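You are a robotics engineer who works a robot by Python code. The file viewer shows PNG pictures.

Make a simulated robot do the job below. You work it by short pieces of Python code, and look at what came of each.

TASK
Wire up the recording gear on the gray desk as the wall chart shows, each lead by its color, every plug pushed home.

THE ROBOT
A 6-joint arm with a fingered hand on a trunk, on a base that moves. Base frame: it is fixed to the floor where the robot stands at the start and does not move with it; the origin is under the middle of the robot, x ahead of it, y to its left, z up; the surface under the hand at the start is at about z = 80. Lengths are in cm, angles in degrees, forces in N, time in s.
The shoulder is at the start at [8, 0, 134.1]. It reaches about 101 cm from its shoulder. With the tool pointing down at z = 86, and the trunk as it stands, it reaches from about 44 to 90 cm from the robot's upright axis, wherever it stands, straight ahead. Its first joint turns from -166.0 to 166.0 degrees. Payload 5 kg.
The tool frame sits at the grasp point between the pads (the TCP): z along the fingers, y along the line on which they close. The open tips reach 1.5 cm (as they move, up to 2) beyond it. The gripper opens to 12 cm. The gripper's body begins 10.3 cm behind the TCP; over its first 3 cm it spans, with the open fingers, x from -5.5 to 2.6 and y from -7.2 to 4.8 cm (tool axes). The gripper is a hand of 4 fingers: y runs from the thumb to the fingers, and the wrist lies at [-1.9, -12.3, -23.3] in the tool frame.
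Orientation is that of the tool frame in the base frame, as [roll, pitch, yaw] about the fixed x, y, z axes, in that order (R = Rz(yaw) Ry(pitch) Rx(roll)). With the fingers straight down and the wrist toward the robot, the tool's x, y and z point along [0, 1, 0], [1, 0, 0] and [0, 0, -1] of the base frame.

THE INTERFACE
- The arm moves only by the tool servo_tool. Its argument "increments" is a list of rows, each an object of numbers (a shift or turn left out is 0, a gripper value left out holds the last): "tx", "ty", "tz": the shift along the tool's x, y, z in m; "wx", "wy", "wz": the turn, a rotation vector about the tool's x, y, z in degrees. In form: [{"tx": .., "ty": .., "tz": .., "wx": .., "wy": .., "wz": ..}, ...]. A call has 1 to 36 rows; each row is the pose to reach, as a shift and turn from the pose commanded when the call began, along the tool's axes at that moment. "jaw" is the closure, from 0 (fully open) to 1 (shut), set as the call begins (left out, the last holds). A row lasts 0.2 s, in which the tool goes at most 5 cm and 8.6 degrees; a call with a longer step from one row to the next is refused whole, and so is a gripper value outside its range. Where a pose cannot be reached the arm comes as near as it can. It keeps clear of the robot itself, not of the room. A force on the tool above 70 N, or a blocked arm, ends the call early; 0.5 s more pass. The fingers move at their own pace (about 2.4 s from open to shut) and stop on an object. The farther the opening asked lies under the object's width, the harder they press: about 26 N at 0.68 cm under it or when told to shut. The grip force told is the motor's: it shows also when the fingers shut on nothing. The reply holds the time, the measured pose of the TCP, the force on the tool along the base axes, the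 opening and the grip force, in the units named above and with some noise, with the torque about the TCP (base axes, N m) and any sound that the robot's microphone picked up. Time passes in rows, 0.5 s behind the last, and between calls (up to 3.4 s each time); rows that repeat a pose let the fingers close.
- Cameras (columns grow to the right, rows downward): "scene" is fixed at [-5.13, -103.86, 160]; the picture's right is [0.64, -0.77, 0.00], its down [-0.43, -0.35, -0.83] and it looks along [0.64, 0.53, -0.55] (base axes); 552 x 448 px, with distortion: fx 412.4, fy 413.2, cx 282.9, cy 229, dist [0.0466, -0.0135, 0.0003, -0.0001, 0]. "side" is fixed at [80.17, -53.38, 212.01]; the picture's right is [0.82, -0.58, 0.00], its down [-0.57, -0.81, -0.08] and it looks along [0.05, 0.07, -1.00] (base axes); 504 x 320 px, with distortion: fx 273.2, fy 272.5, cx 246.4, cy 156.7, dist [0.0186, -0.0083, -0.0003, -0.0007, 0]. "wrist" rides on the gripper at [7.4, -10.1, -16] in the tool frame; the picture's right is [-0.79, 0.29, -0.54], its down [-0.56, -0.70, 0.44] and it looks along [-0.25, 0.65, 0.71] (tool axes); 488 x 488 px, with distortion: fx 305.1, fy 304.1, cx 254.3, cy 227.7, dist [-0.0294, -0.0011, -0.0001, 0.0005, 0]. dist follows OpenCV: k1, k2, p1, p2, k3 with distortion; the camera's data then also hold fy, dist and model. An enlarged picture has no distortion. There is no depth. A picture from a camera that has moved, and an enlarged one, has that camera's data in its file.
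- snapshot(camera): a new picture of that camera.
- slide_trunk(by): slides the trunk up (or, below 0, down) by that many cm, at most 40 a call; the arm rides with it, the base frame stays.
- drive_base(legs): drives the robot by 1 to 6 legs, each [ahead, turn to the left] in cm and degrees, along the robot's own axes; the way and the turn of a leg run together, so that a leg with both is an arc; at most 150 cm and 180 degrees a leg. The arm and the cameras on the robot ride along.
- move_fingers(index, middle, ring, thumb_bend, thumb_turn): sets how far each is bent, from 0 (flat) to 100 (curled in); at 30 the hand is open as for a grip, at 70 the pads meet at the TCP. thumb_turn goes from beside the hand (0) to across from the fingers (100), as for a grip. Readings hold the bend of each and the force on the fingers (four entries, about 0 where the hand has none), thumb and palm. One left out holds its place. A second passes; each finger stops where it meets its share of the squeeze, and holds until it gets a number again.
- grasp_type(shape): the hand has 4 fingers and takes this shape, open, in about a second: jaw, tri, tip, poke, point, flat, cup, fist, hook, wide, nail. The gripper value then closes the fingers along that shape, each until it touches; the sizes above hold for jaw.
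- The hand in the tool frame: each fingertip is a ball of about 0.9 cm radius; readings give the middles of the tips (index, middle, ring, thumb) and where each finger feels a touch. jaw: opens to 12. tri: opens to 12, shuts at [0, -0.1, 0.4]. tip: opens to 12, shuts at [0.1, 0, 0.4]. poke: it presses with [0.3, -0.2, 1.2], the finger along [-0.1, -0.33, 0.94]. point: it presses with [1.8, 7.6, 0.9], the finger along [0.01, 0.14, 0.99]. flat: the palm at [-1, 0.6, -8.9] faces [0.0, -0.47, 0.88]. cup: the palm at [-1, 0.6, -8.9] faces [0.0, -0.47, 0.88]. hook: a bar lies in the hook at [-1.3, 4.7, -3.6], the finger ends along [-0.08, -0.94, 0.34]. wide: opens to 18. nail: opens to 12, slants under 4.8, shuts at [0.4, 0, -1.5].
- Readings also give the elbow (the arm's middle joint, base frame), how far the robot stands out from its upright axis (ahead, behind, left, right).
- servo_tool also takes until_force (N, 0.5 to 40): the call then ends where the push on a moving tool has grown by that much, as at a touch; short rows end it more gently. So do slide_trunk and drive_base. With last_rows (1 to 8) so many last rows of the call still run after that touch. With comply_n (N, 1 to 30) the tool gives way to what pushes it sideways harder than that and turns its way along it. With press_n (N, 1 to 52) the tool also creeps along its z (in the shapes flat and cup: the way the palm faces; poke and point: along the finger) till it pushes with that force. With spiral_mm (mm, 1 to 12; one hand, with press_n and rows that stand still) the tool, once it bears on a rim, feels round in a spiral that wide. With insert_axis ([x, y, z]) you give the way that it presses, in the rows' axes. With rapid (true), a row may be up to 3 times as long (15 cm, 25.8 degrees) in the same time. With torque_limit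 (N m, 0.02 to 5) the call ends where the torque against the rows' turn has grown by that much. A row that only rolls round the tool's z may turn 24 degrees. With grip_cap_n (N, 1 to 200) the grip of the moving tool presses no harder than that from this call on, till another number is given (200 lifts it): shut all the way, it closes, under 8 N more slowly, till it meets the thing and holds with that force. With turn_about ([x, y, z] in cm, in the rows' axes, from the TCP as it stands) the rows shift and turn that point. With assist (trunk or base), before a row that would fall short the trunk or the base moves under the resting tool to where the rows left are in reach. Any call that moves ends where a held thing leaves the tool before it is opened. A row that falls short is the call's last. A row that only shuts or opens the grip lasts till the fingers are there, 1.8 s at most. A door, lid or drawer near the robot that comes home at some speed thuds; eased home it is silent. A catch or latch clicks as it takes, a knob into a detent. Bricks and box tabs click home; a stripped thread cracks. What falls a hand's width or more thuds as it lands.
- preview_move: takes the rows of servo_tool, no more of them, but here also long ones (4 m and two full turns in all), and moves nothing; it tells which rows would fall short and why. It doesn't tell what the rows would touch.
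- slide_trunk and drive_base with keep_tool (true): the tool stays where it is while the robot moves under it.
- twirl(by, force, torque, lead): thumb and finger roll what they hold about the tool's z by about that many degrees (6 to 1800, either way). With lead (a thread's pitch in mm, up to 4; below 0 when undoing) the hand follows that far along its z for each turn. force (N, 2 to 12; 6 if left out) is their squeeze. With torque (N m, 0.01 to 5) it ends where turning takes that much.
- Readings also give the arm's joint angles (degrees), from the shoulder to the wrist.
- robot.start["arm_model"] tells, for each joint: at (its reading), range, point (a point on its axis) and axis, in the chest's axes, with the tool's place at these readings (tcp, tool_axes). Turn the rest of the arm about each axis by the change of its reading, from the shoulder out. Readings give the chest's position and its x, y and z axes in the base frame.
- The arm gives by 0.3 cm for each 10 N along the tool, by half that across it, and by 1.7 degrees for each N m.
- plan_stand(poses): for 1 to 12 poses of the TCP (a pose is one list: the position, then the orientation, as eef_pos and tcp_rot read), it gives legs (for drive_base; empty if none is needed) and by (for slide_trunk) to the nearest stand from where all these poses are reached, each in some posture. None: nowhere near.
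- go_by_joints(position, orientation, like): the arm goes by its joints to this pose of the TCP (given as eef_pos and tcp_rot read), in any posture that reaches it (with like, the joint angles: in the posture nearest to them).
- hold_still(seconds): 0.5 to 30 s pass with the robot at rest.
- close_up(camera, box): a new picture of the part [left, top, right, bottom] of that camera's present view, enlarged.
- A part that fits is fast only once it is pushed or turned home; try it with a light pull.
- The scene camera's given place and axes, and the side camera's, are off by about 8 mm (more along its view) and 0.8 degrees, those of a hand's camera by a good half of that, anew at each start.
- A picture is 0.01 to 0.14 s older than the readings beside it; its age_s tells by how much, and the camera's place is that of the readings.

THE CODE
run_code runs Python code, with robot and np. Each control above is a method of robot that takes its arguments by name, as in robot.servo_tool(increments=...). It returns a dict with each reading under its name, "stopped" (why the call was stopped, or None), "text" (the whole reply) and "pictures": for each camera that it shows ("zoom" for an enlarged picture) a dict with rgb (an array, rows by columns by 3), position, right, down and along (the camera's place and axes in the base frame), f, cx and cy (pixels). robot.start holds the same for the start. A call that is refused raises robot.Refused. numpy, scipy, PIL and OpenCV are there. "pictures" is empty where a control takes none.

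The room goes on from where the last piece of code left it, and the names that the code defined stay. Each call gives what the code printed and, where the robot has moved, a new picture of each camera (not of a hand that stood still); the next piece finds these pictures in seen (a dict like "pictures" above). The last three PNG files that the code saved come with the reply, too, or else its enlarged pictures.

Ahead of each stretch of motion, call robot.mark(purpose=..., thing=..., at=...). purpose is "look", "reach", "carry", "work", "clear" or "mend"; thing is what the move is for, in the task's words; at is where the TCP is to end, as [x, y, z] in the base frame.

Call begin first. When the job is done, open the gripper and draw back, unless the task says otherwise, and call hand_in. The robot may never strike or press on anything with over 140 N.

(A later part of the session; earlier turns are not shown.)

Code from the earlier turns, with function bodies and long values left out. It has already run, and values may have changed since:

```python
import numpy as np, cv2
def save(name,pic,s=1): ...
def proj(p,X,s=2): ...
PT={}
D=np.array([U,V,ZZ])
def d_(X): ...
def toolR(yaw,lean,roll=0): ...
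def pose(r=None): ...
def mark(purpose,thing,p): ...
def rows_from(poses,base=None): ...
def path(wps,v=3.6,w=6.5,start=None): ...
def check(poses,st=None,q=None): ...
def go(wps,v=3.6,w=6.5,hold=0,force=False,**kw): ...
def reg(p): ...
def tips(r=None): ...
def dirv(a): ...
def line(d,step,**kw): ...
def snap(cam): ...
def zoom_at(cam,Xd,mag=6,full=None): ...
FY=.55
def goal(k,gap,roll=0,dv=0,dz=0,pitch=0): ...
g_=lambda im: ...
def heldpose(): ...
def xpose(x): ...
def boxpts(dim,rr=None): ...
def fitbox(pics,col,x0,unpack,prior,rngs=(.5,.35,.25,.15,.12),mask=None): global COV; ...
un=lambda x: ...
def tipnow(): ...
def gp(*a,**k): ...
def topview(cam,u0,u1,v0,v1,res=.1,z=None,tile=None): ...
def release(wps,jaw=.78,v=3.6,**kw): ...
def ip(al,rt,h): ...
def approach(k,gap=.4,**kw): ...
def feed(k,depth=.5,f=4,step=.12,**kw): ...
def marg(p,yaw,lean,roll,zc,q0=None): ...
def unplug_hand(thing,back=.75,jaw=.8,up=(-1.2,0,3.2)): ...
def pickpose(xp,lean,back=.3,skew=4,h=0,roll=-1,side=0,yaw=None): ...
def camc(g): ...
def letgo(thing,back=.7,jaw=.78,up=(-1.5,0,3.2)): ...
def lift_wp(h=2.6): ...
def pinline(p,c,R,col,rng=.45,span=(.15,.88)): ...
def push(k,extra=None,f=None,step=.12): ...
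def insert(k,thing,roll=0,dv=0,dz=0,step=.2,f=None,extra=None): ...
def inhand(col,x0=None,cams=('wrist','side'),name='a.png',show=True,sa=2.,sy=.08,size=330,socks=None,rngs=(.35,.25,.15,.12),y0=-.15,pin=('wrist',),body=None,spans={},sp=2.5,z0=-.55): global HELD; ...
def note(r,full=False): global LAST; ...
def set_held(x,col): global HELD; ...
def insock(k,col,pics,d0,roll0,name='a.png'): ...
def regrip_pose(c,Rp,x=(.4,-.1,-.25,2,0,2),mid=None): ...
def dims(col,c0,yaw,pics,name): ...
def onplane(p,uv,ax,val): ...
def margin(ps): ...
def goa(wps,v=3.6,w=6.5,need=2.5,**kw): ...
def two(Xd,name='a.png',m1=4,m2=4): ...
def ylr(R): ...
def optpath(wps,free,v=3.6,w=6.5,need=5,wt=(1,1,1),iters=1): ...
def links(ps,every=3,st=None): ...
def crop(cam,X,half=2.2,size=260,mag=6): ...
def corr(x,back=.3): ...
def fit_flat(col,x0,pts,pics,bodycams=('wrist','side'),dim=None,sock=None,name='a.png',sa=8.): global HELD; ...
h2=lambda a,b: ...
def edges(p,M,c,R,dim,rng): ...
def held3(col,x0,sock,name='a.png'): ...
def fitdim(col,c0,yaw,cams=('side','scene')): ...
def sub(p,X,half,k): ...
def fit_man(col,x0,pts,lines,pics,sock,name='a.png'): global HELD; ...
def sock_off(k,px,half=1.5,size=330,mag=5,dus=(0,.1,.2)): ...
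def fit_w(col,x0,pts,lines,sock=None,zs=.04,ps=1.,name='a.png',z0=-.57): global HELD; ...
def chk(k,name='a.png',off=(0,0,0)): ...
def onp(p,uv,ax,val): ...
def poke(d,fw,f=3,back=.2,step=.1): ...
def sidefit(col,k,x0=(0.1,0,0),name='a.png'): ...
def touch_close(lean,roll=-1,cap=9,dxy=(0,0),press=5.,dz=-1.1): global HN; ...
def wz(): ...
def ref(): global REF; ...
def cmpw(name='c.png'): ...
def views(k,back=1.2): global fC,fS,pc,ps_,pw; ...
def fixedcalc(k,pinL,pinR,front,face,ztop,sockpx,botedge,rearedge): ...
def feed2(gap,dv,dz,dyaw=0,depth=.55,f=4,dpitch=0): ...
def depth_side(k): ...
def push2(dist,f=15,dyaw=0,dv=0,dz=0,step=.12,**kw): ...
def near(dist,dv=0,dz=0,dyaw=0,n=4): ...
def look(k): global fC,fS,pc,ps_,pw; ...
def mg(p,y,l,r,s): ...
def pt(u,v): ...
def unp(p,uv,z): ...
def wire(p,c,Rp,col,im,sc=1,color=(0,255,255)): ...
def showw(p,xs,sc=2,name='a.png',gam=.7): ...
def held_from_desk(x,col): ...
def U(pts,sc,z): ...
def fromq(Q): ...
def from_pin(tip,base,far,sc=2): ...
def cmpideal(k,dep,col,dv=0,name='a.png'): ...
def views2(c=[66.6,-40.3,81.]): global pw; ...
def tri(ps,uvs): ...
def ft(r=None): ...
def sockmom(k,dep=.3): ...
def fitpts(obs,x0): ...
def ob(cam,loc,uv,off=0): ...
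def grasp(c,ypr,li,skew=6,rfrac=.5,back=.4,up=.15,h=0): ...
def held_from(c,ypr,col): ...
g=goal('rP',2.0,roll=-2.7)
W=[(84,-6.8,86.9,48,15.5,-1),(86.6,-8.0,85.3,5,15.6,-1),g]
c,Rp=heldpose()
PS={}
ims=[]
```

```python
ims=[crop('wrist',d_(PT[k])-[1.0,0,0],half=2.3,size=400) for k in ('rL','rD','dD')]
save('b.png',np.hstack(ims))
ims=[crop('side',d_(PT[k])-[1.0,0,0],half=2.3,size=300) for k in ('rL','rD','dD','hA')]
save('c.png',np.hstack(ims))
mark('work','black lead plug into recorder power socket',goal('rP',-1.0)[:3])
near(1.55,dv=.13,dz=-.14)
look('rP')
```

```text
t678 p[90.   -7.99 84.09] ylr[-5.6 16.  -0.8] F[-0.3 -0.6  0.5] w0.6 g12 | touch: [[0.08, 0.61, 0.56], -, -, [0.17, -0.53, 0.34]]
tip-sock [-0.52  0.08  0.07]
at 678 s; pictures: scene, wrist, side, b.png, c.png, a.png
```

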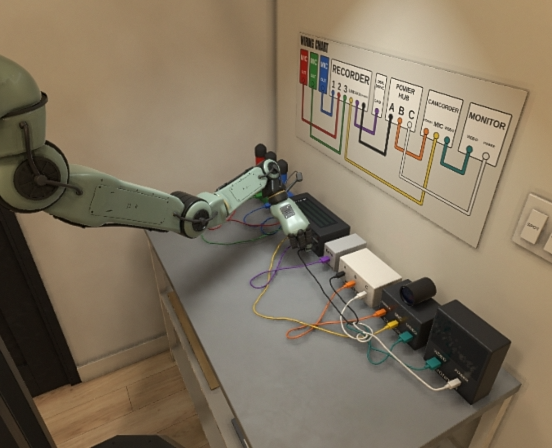

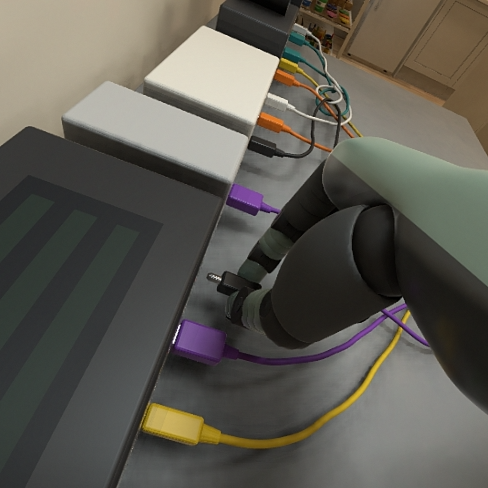

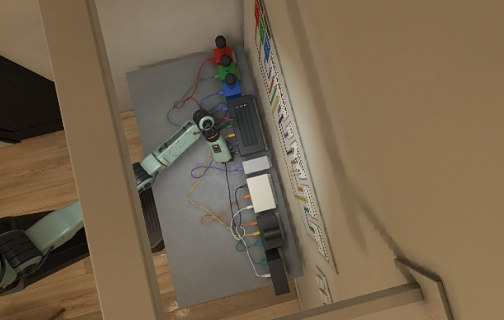

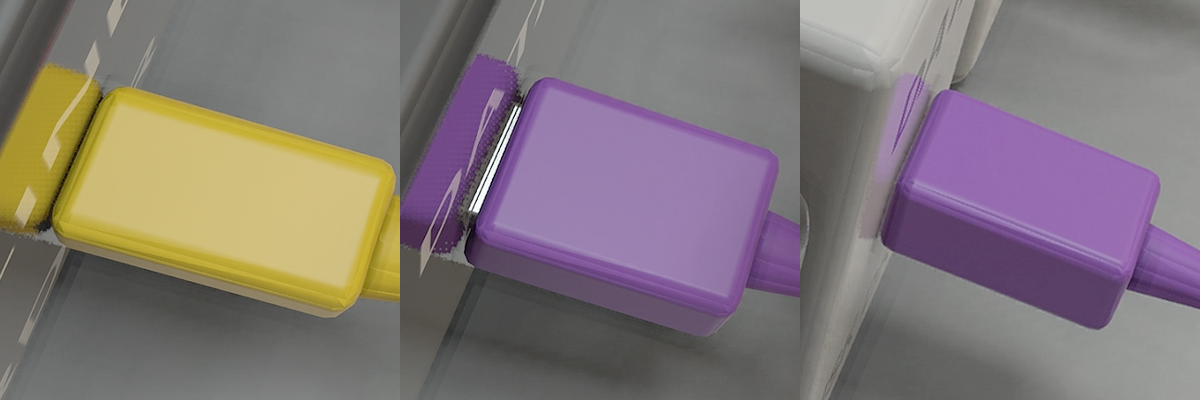

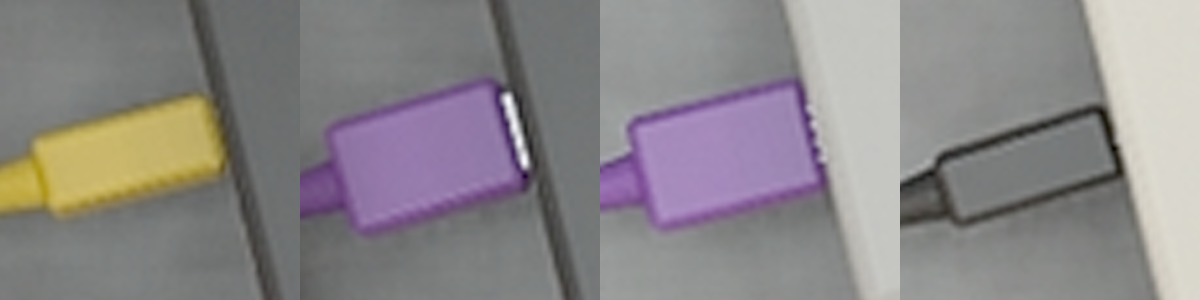

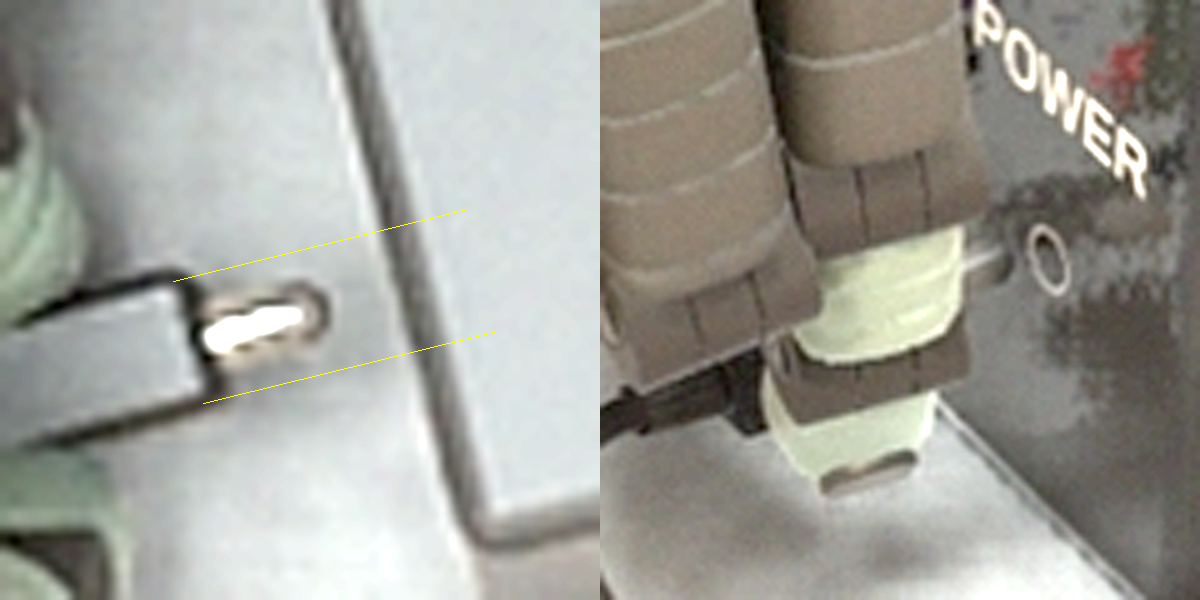

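```python
r=feed2(.52,0.0,-.12,f=4.5,depth=.65)
d=tipnow()-d_(PT['rP']); print(d)
look('rP')
```

```text
t680 p[90.96 -8.12 83.98] ylr[-5.5 16.  -0.8] F[-0.6 -0.2  0.1] w0.6 g12 STOP:force | touch: [[0.13, 0.58, 0.53], -, -, [0.11, -0.61, 0.4]]
[ 0.45 -0.05 -0.04]
tip-sock [ 0.45 -0.05 -0.04]
at 680 s; pictures: scene, wrist, side, a.png
```

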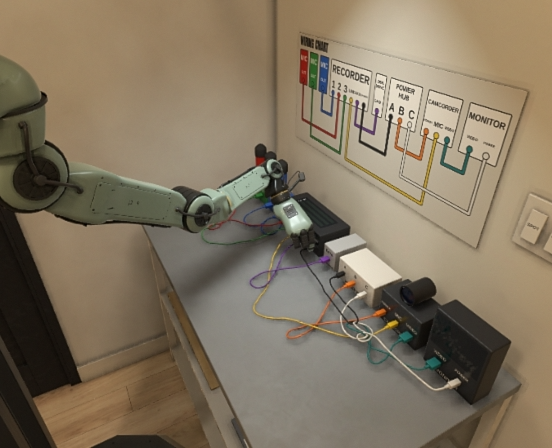

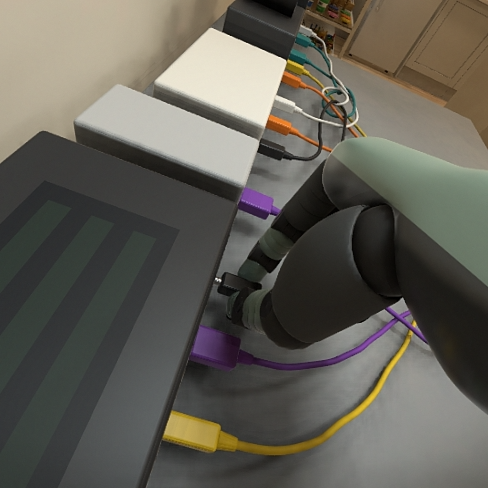

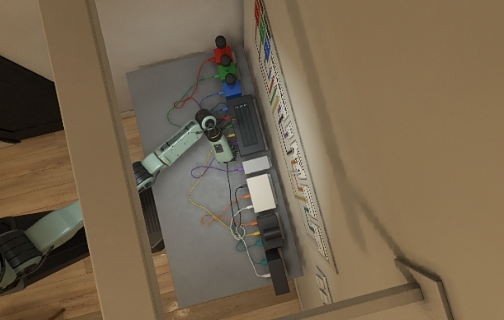

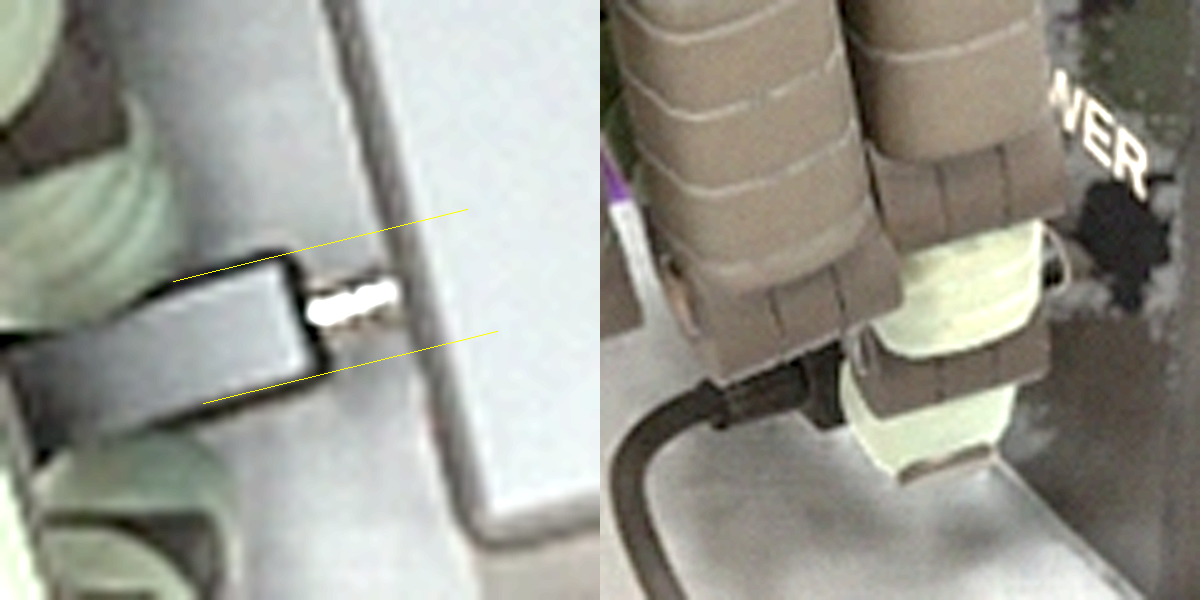

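```python
P,R=pose(); y=ylr(R); a,b=tips(); m=(a+b)/2; e=dirv(FY); ps=[]
for s in np.arange(.12,1.45,.12):
    k=min(1,.25+s/1.1); R1=toolR(y[0]-2*k,y[1],y[2]); ps.append((m+R1@R.T@(P-m)+e*s+np.array([0,.22,0])*k,R1))
assert check(ps)
r=note(robot.servo_tool(increments=rows_from(ps),until_force=18,grip_cap_n=200))
sockmom('rP'); look('rP')
```

```text
n 12 margin 16 [-27.  51.  39. -40. -99. 126.] err 0.01 maxdq 2 elbow z 110 end [-26.  57.  27. -39. -95. 131.]
t683 p[91.85 -7.88 83.92] ylr[-7.7 15.8 -1.3] F[-13.5  -3.    2.4] w0.6 g26 | touch: [[0.13, 0.63, 0.46], -, -, [-0.17, -0.58, 0.31]] | heard: snap
F [-13.5  -3.    2.4] M at socket Ncm [-4.6  1.2 -4.4]
tip-sock [ 1.32  0.07 -0.11]
at 683 s; pictures: scene, wrist, side, a.png
```

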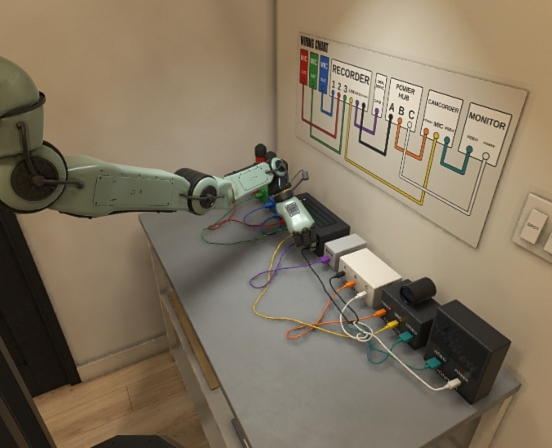

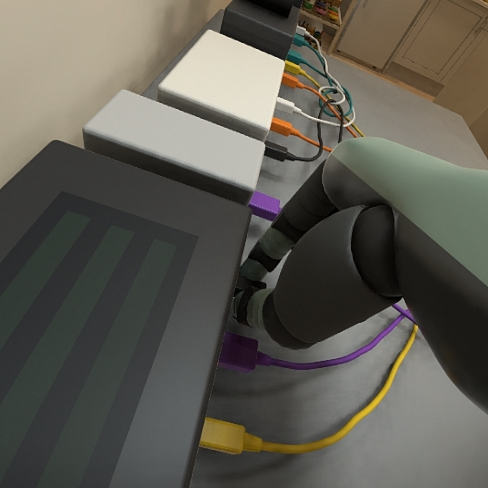

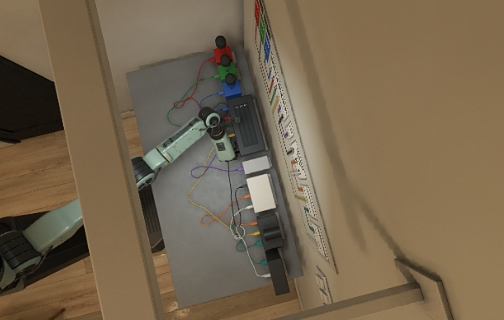

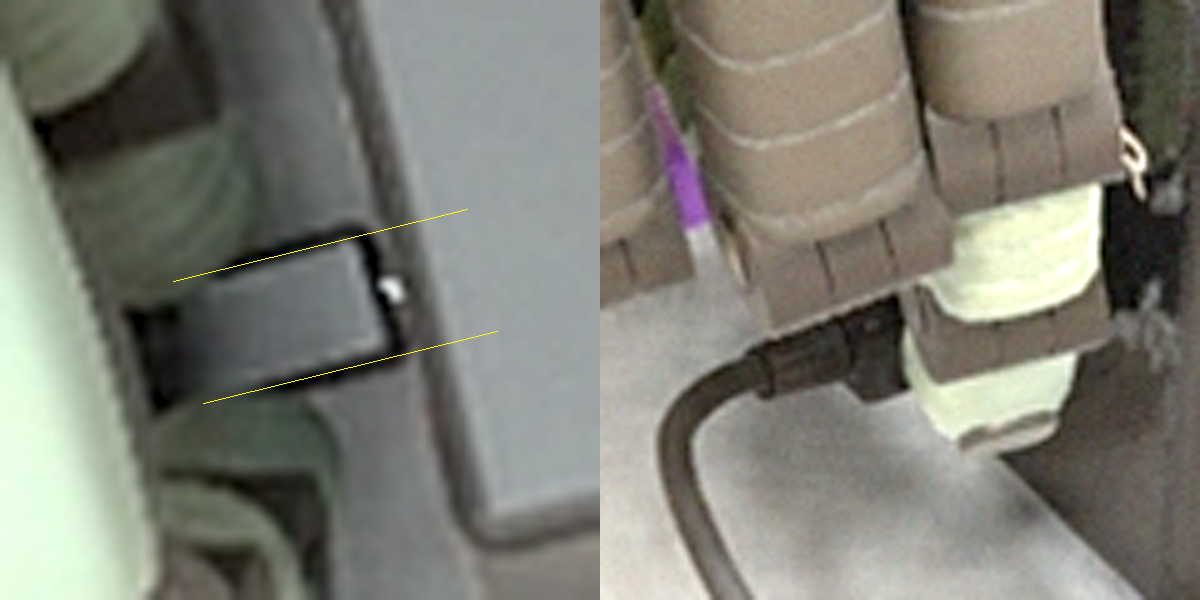

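```python
r=push2(.33,f=6,dv=.06,step=.08)
look('rP')
```

```text
t684 p[92.12 -7.86 83.94] ylr[-8.2 15.5 -1. ] F[-16.1  -3.8   1.9] w0.6 g26 | touch: [[0.07, 0.78, 0.46], -, -, [-0.26, -0.36, 0.22]]
tip-sock [ 1.59  0.07 -0.11]
at 684 s; pictures: scene, wrist, side, a.png
```

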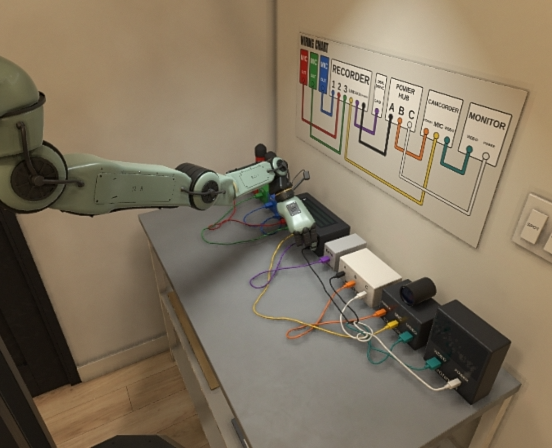

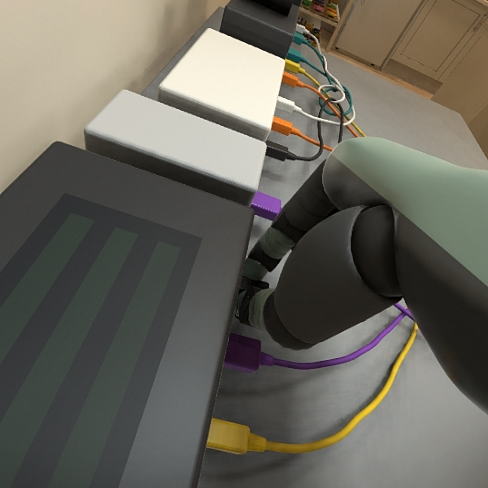

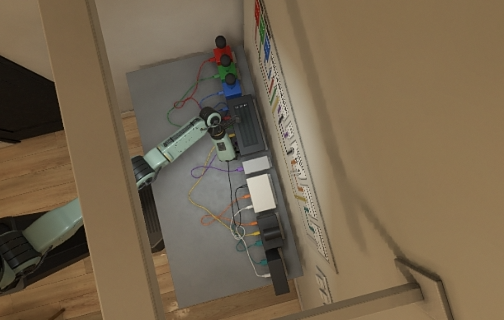

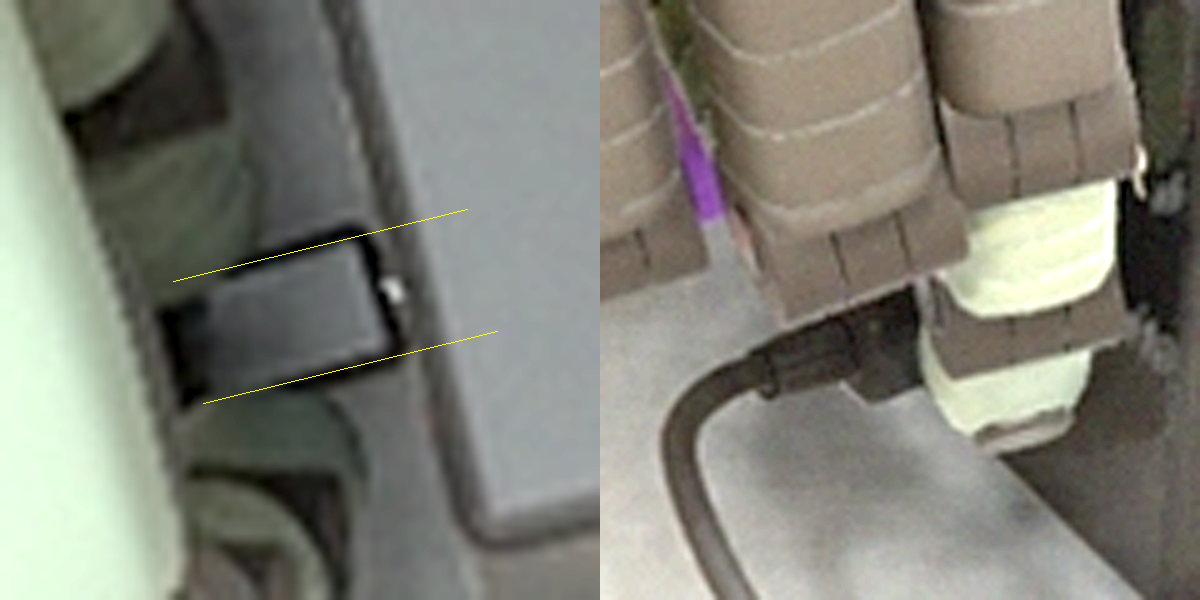

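```python
mark('clear','black lead',[68,-12,98])
r=line(-dirv(FY)*.9+[0,-.2,0],.35)
P,R=pose(); y=ylr(R)
r=release([tuple(P+[-2.0,0,3.4])+tuple(y)],jaw=.80,v=1.7)
r=goa([(82,-9,93,18,13,-1),(68,-12,98,60,10,-1)],jaw=.35)
save('a.png',topview('side',62,100,-74,46,res=.1))
```

```text
t685 p[91.87 -7.88 84.01] ylr[-7.9 15.9 -0.7] F[-1.4 -0.6  0.5] w0.5 g26 | touch: [[0.08, 0.68, 0.52], -, -, [-0.19, -0.48, 0.35]]
n 6 margin 8 [ -27.   49.   49.  -40. -107.  123.] err 0.00 maxdq 6 elbow z 108 end [ -27.   49.   49.  -40. -107.  123.]
t688 p[89.74 -7.97 87.23] ylr[-7.5 16.  -0.6] F[ 0.2  0.4 -0.4] w2.5 g0
n 13 margin -0 [ -27.   12.  136.  -30. -115.   40.] err 0.01 maxdq 11 elbow z 93 end [ -27.   12.  136.  -30. -115.   40.]
Traceback (most recent call last):
  File "code278", line 5, in <module>
    r=goa([(82,-9,93,18,13,-1),(68,-12,98,60,10,-1)],jaw=.35)
  File "code87", line 17, in goa
    return go(best[1],v=v,w=w,**kw)
  File "code14", line 46, in go
    if not check(ps) and not force: raise Exception('infeasible')
                                    ^^^^^^^^^^^^^^^^^^^^^^^^^^^^^
Exception: infeasible
at 688 s; pictures: scene, wrist, side
```

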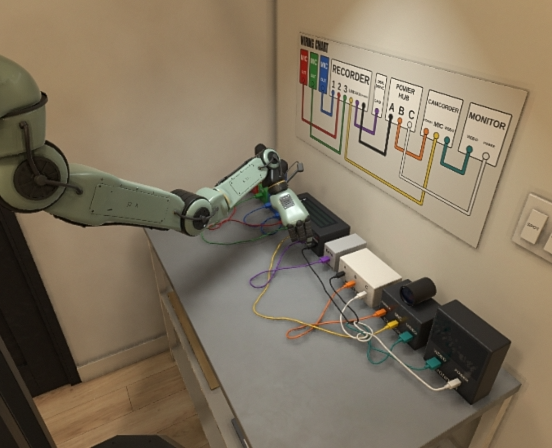

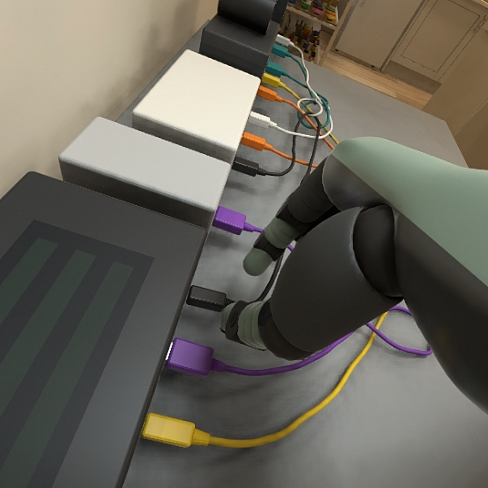

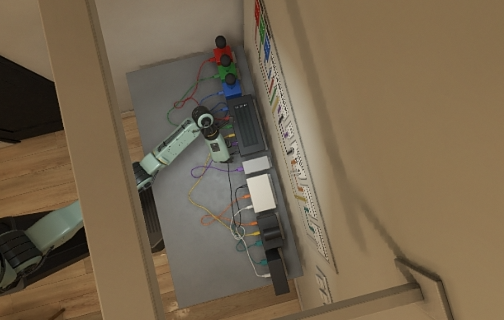

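```python
best=None
for W in ([(83,-9,92,20,18,-1),(73,-11,98,70,22,-1)],[(83,-9,92,22,20,-1),(74,-11,98,78,28,-1)]):
    m_=margin(path(W)); print(m_)
    if best is None and m_>4: best=W
mark('clear','black lead',best[-1][:3])
r=go(best,jaw=.2)
save('a.png',topview('side',62,100,-74,46,res=.1))
```

```text
6.14454427722012
6.768812278256689
n 14 margin 6 [ -28.   36.   76.  -44. -109.  104.] err 0.00 maxdq 11 elbow z 93 end [ -15.   11.  133.   -8. -102.   40.]
t691 p[ 72.99 -11.07  98.09] ylr[70.  21.8 -1.1] F[-0.2  0.7  0.3] w9.5 g0
at 691 s; pictures: scene, wrist, side, a.png
```

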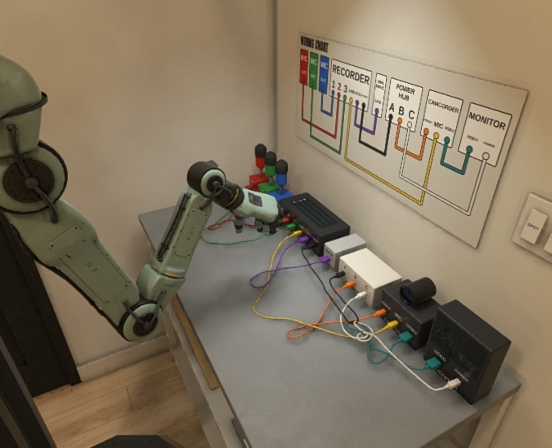

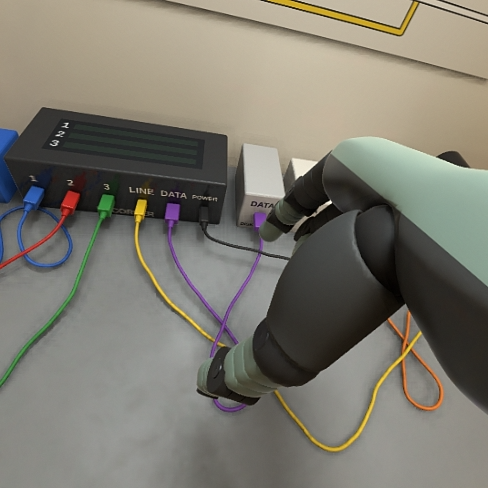

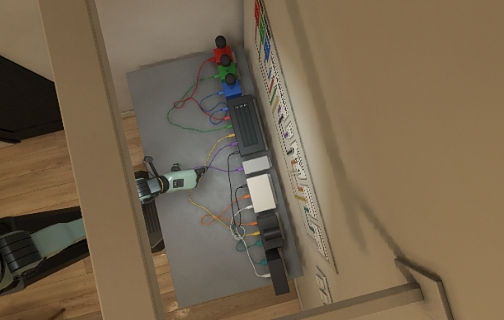

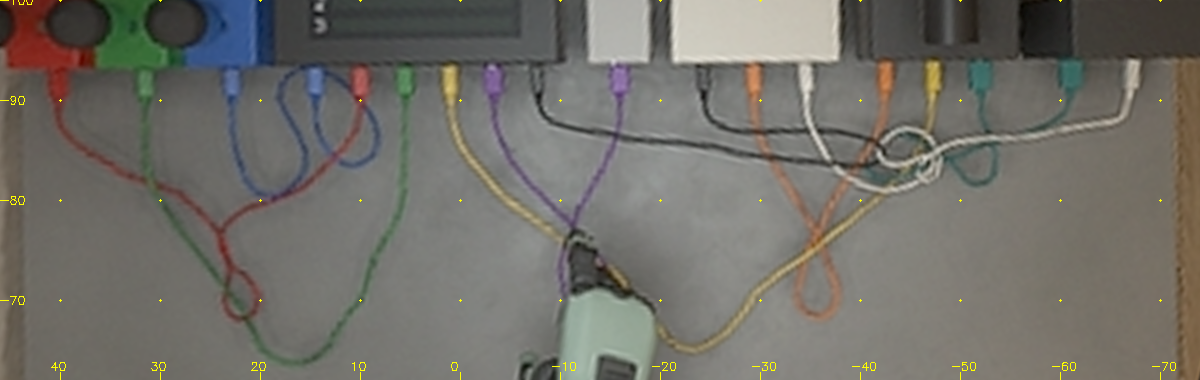

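```python
keys=['mR','mG','mB','r1','r2','r3','rL','rD','rP','dD','hA','hB','hC','cP','cM','cV','oV','oP']
def tile(cam,half):
    ims=[]
    for k in keys:
        im=np.ascontiguousarray(crop(cam,d_(PT[k])-[1.2,0,0],half=half,size=200)); cv2.putText(im,k,(4,16),0,.55,(255,255,0),1); ims.append(im)
    return np.vstack([np.hstack(ims[i:i+6]) for i in (0,6,12)])
save('a.png',tile('side',2.4)); save('b.png',tile('scene',2.8))
z=robot.close_up(camera='scene',box=[285.,20.,535.,255.])['pictures']['zoom']
save('c.png',cv2.resize(z['rgb'],None,fx=2,fy=2,interpolation=cv2.INTER_CUBIC))
```

```text
at 691 s; pictures: a.png, b.png, c.png
```

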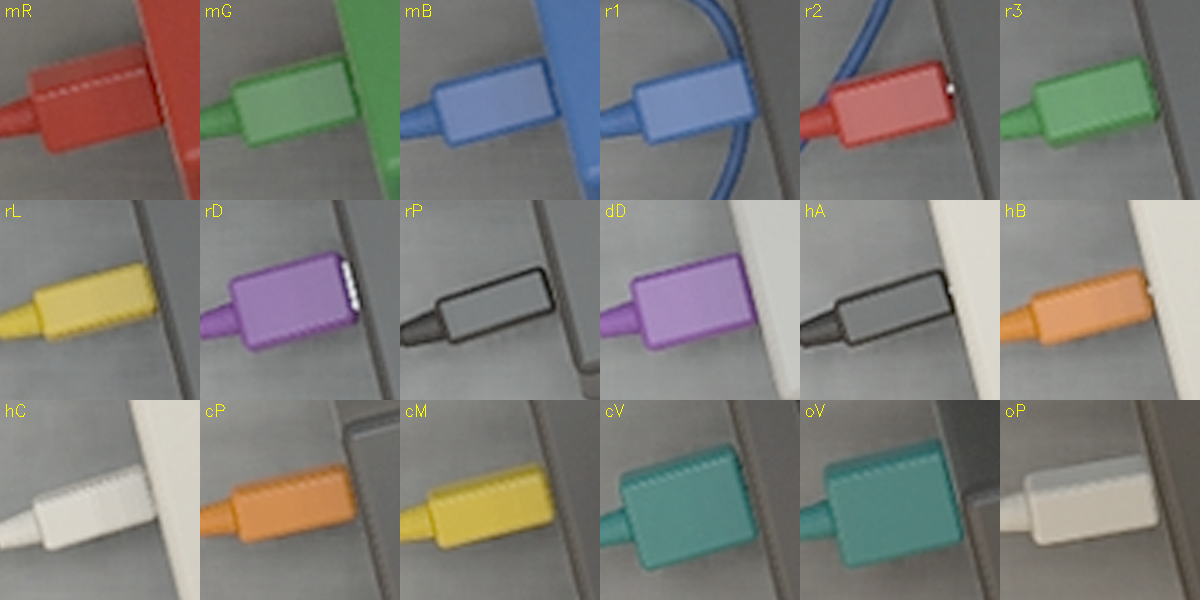

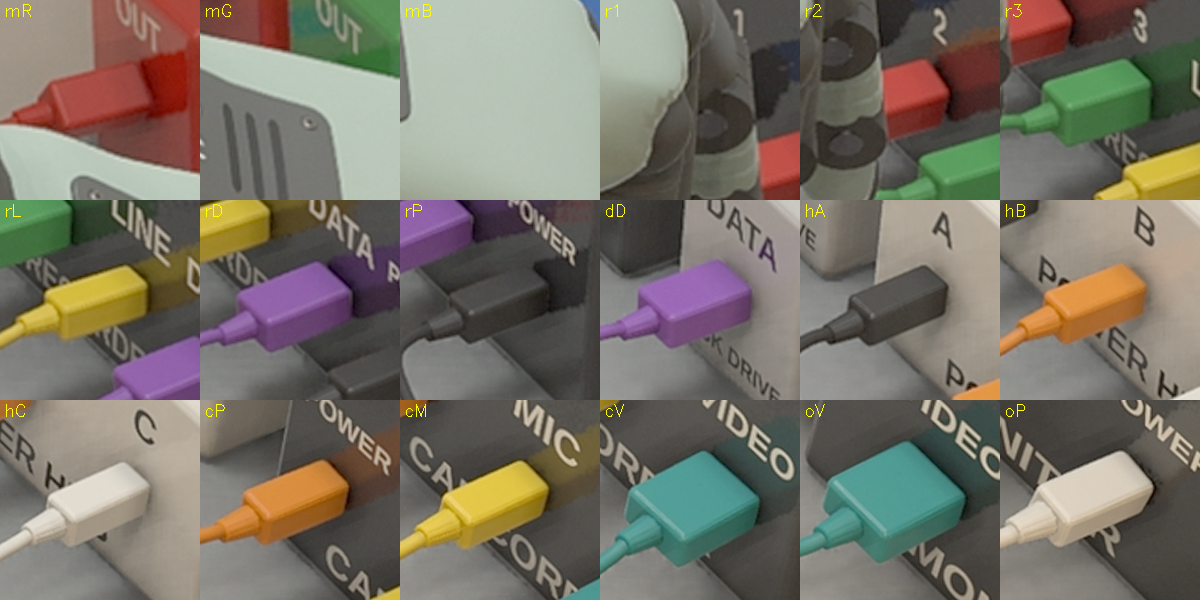

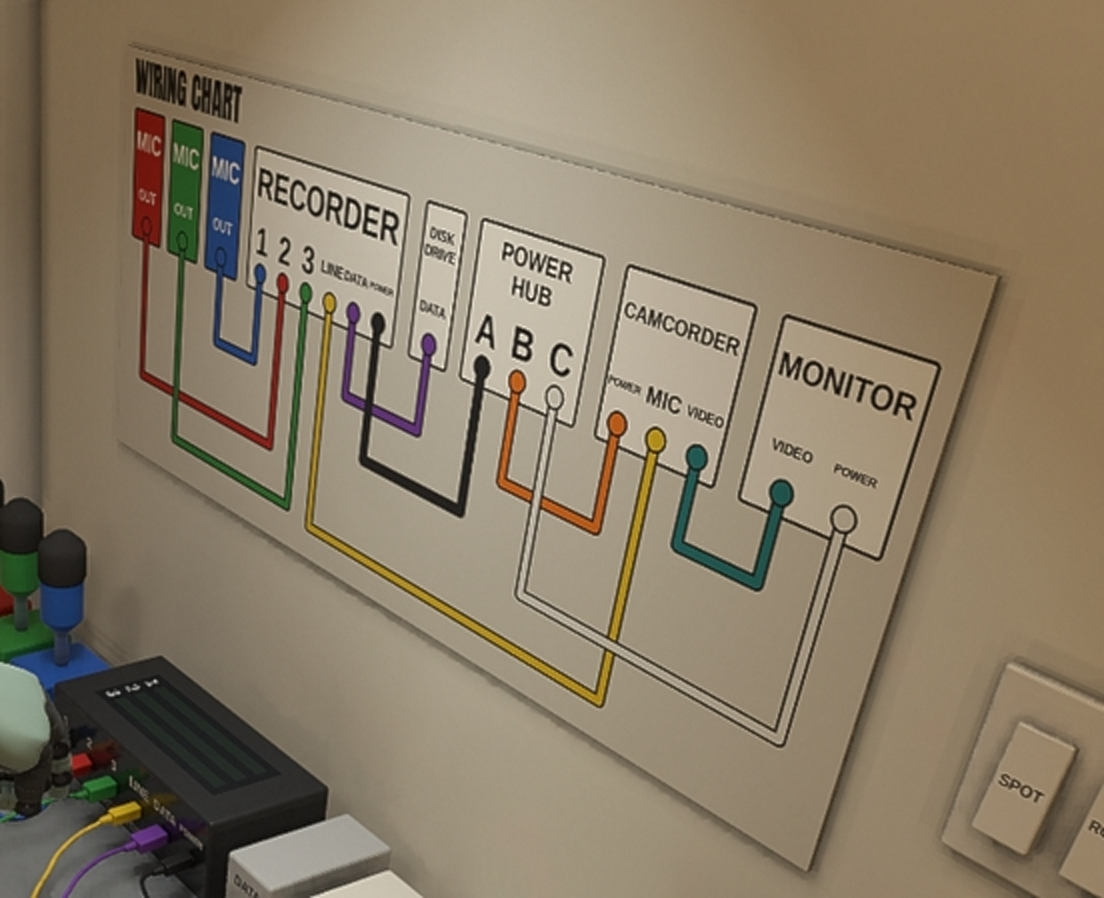

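```python
s0=robot.start['pictures']; out=[]
for cam,box in (('side',(190,20,330,310)),('scene',(230,130,530,420))):
    A=s0[cam]['rgb']; B=snap(cam)['rgb']; x0,y0,x1,y1=box
    f=lambda I:cv2.resize(g_(I[y0:y1,x0:x1]),None,fx=2.4,fy=2.4,interpolation=cv2.INTER_CUBIC)
    a,b=f(A),f(B); e_=cv2.Canny(cv2.GaussianBlur(a,(0,0),1.5),25,60); b=b.copy(); b[e_>0]=(255,255,0); out.append(b)
save('a.png',np.hstack(out))
```

```text
at 691 s; pictures: a.png
```

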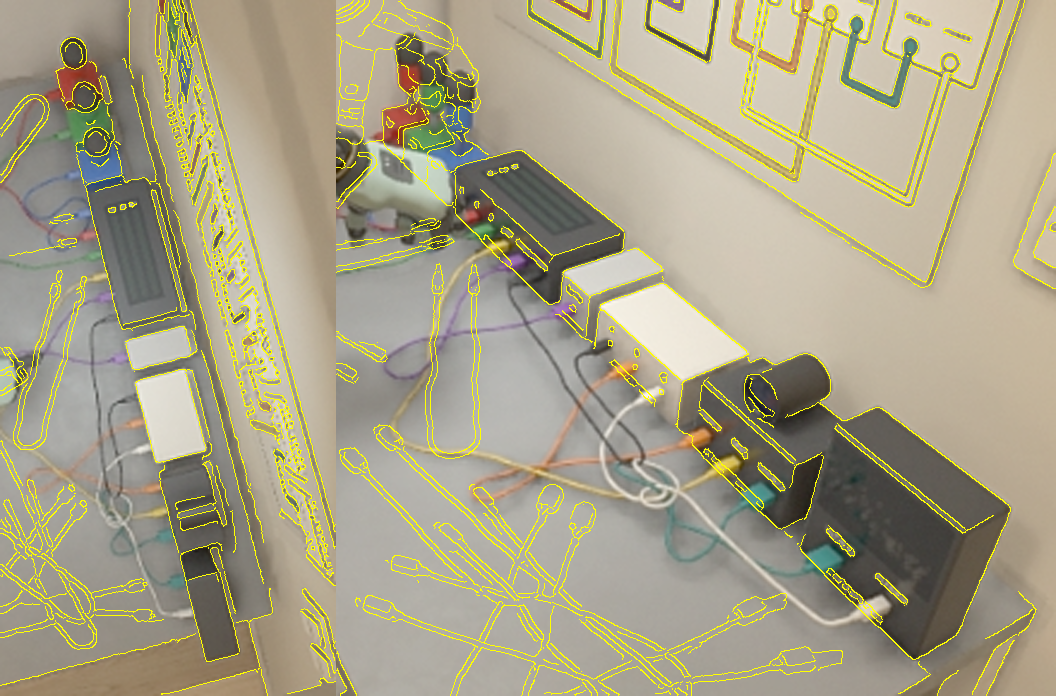

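Request:
hand_in()

```text
Handed in.
```

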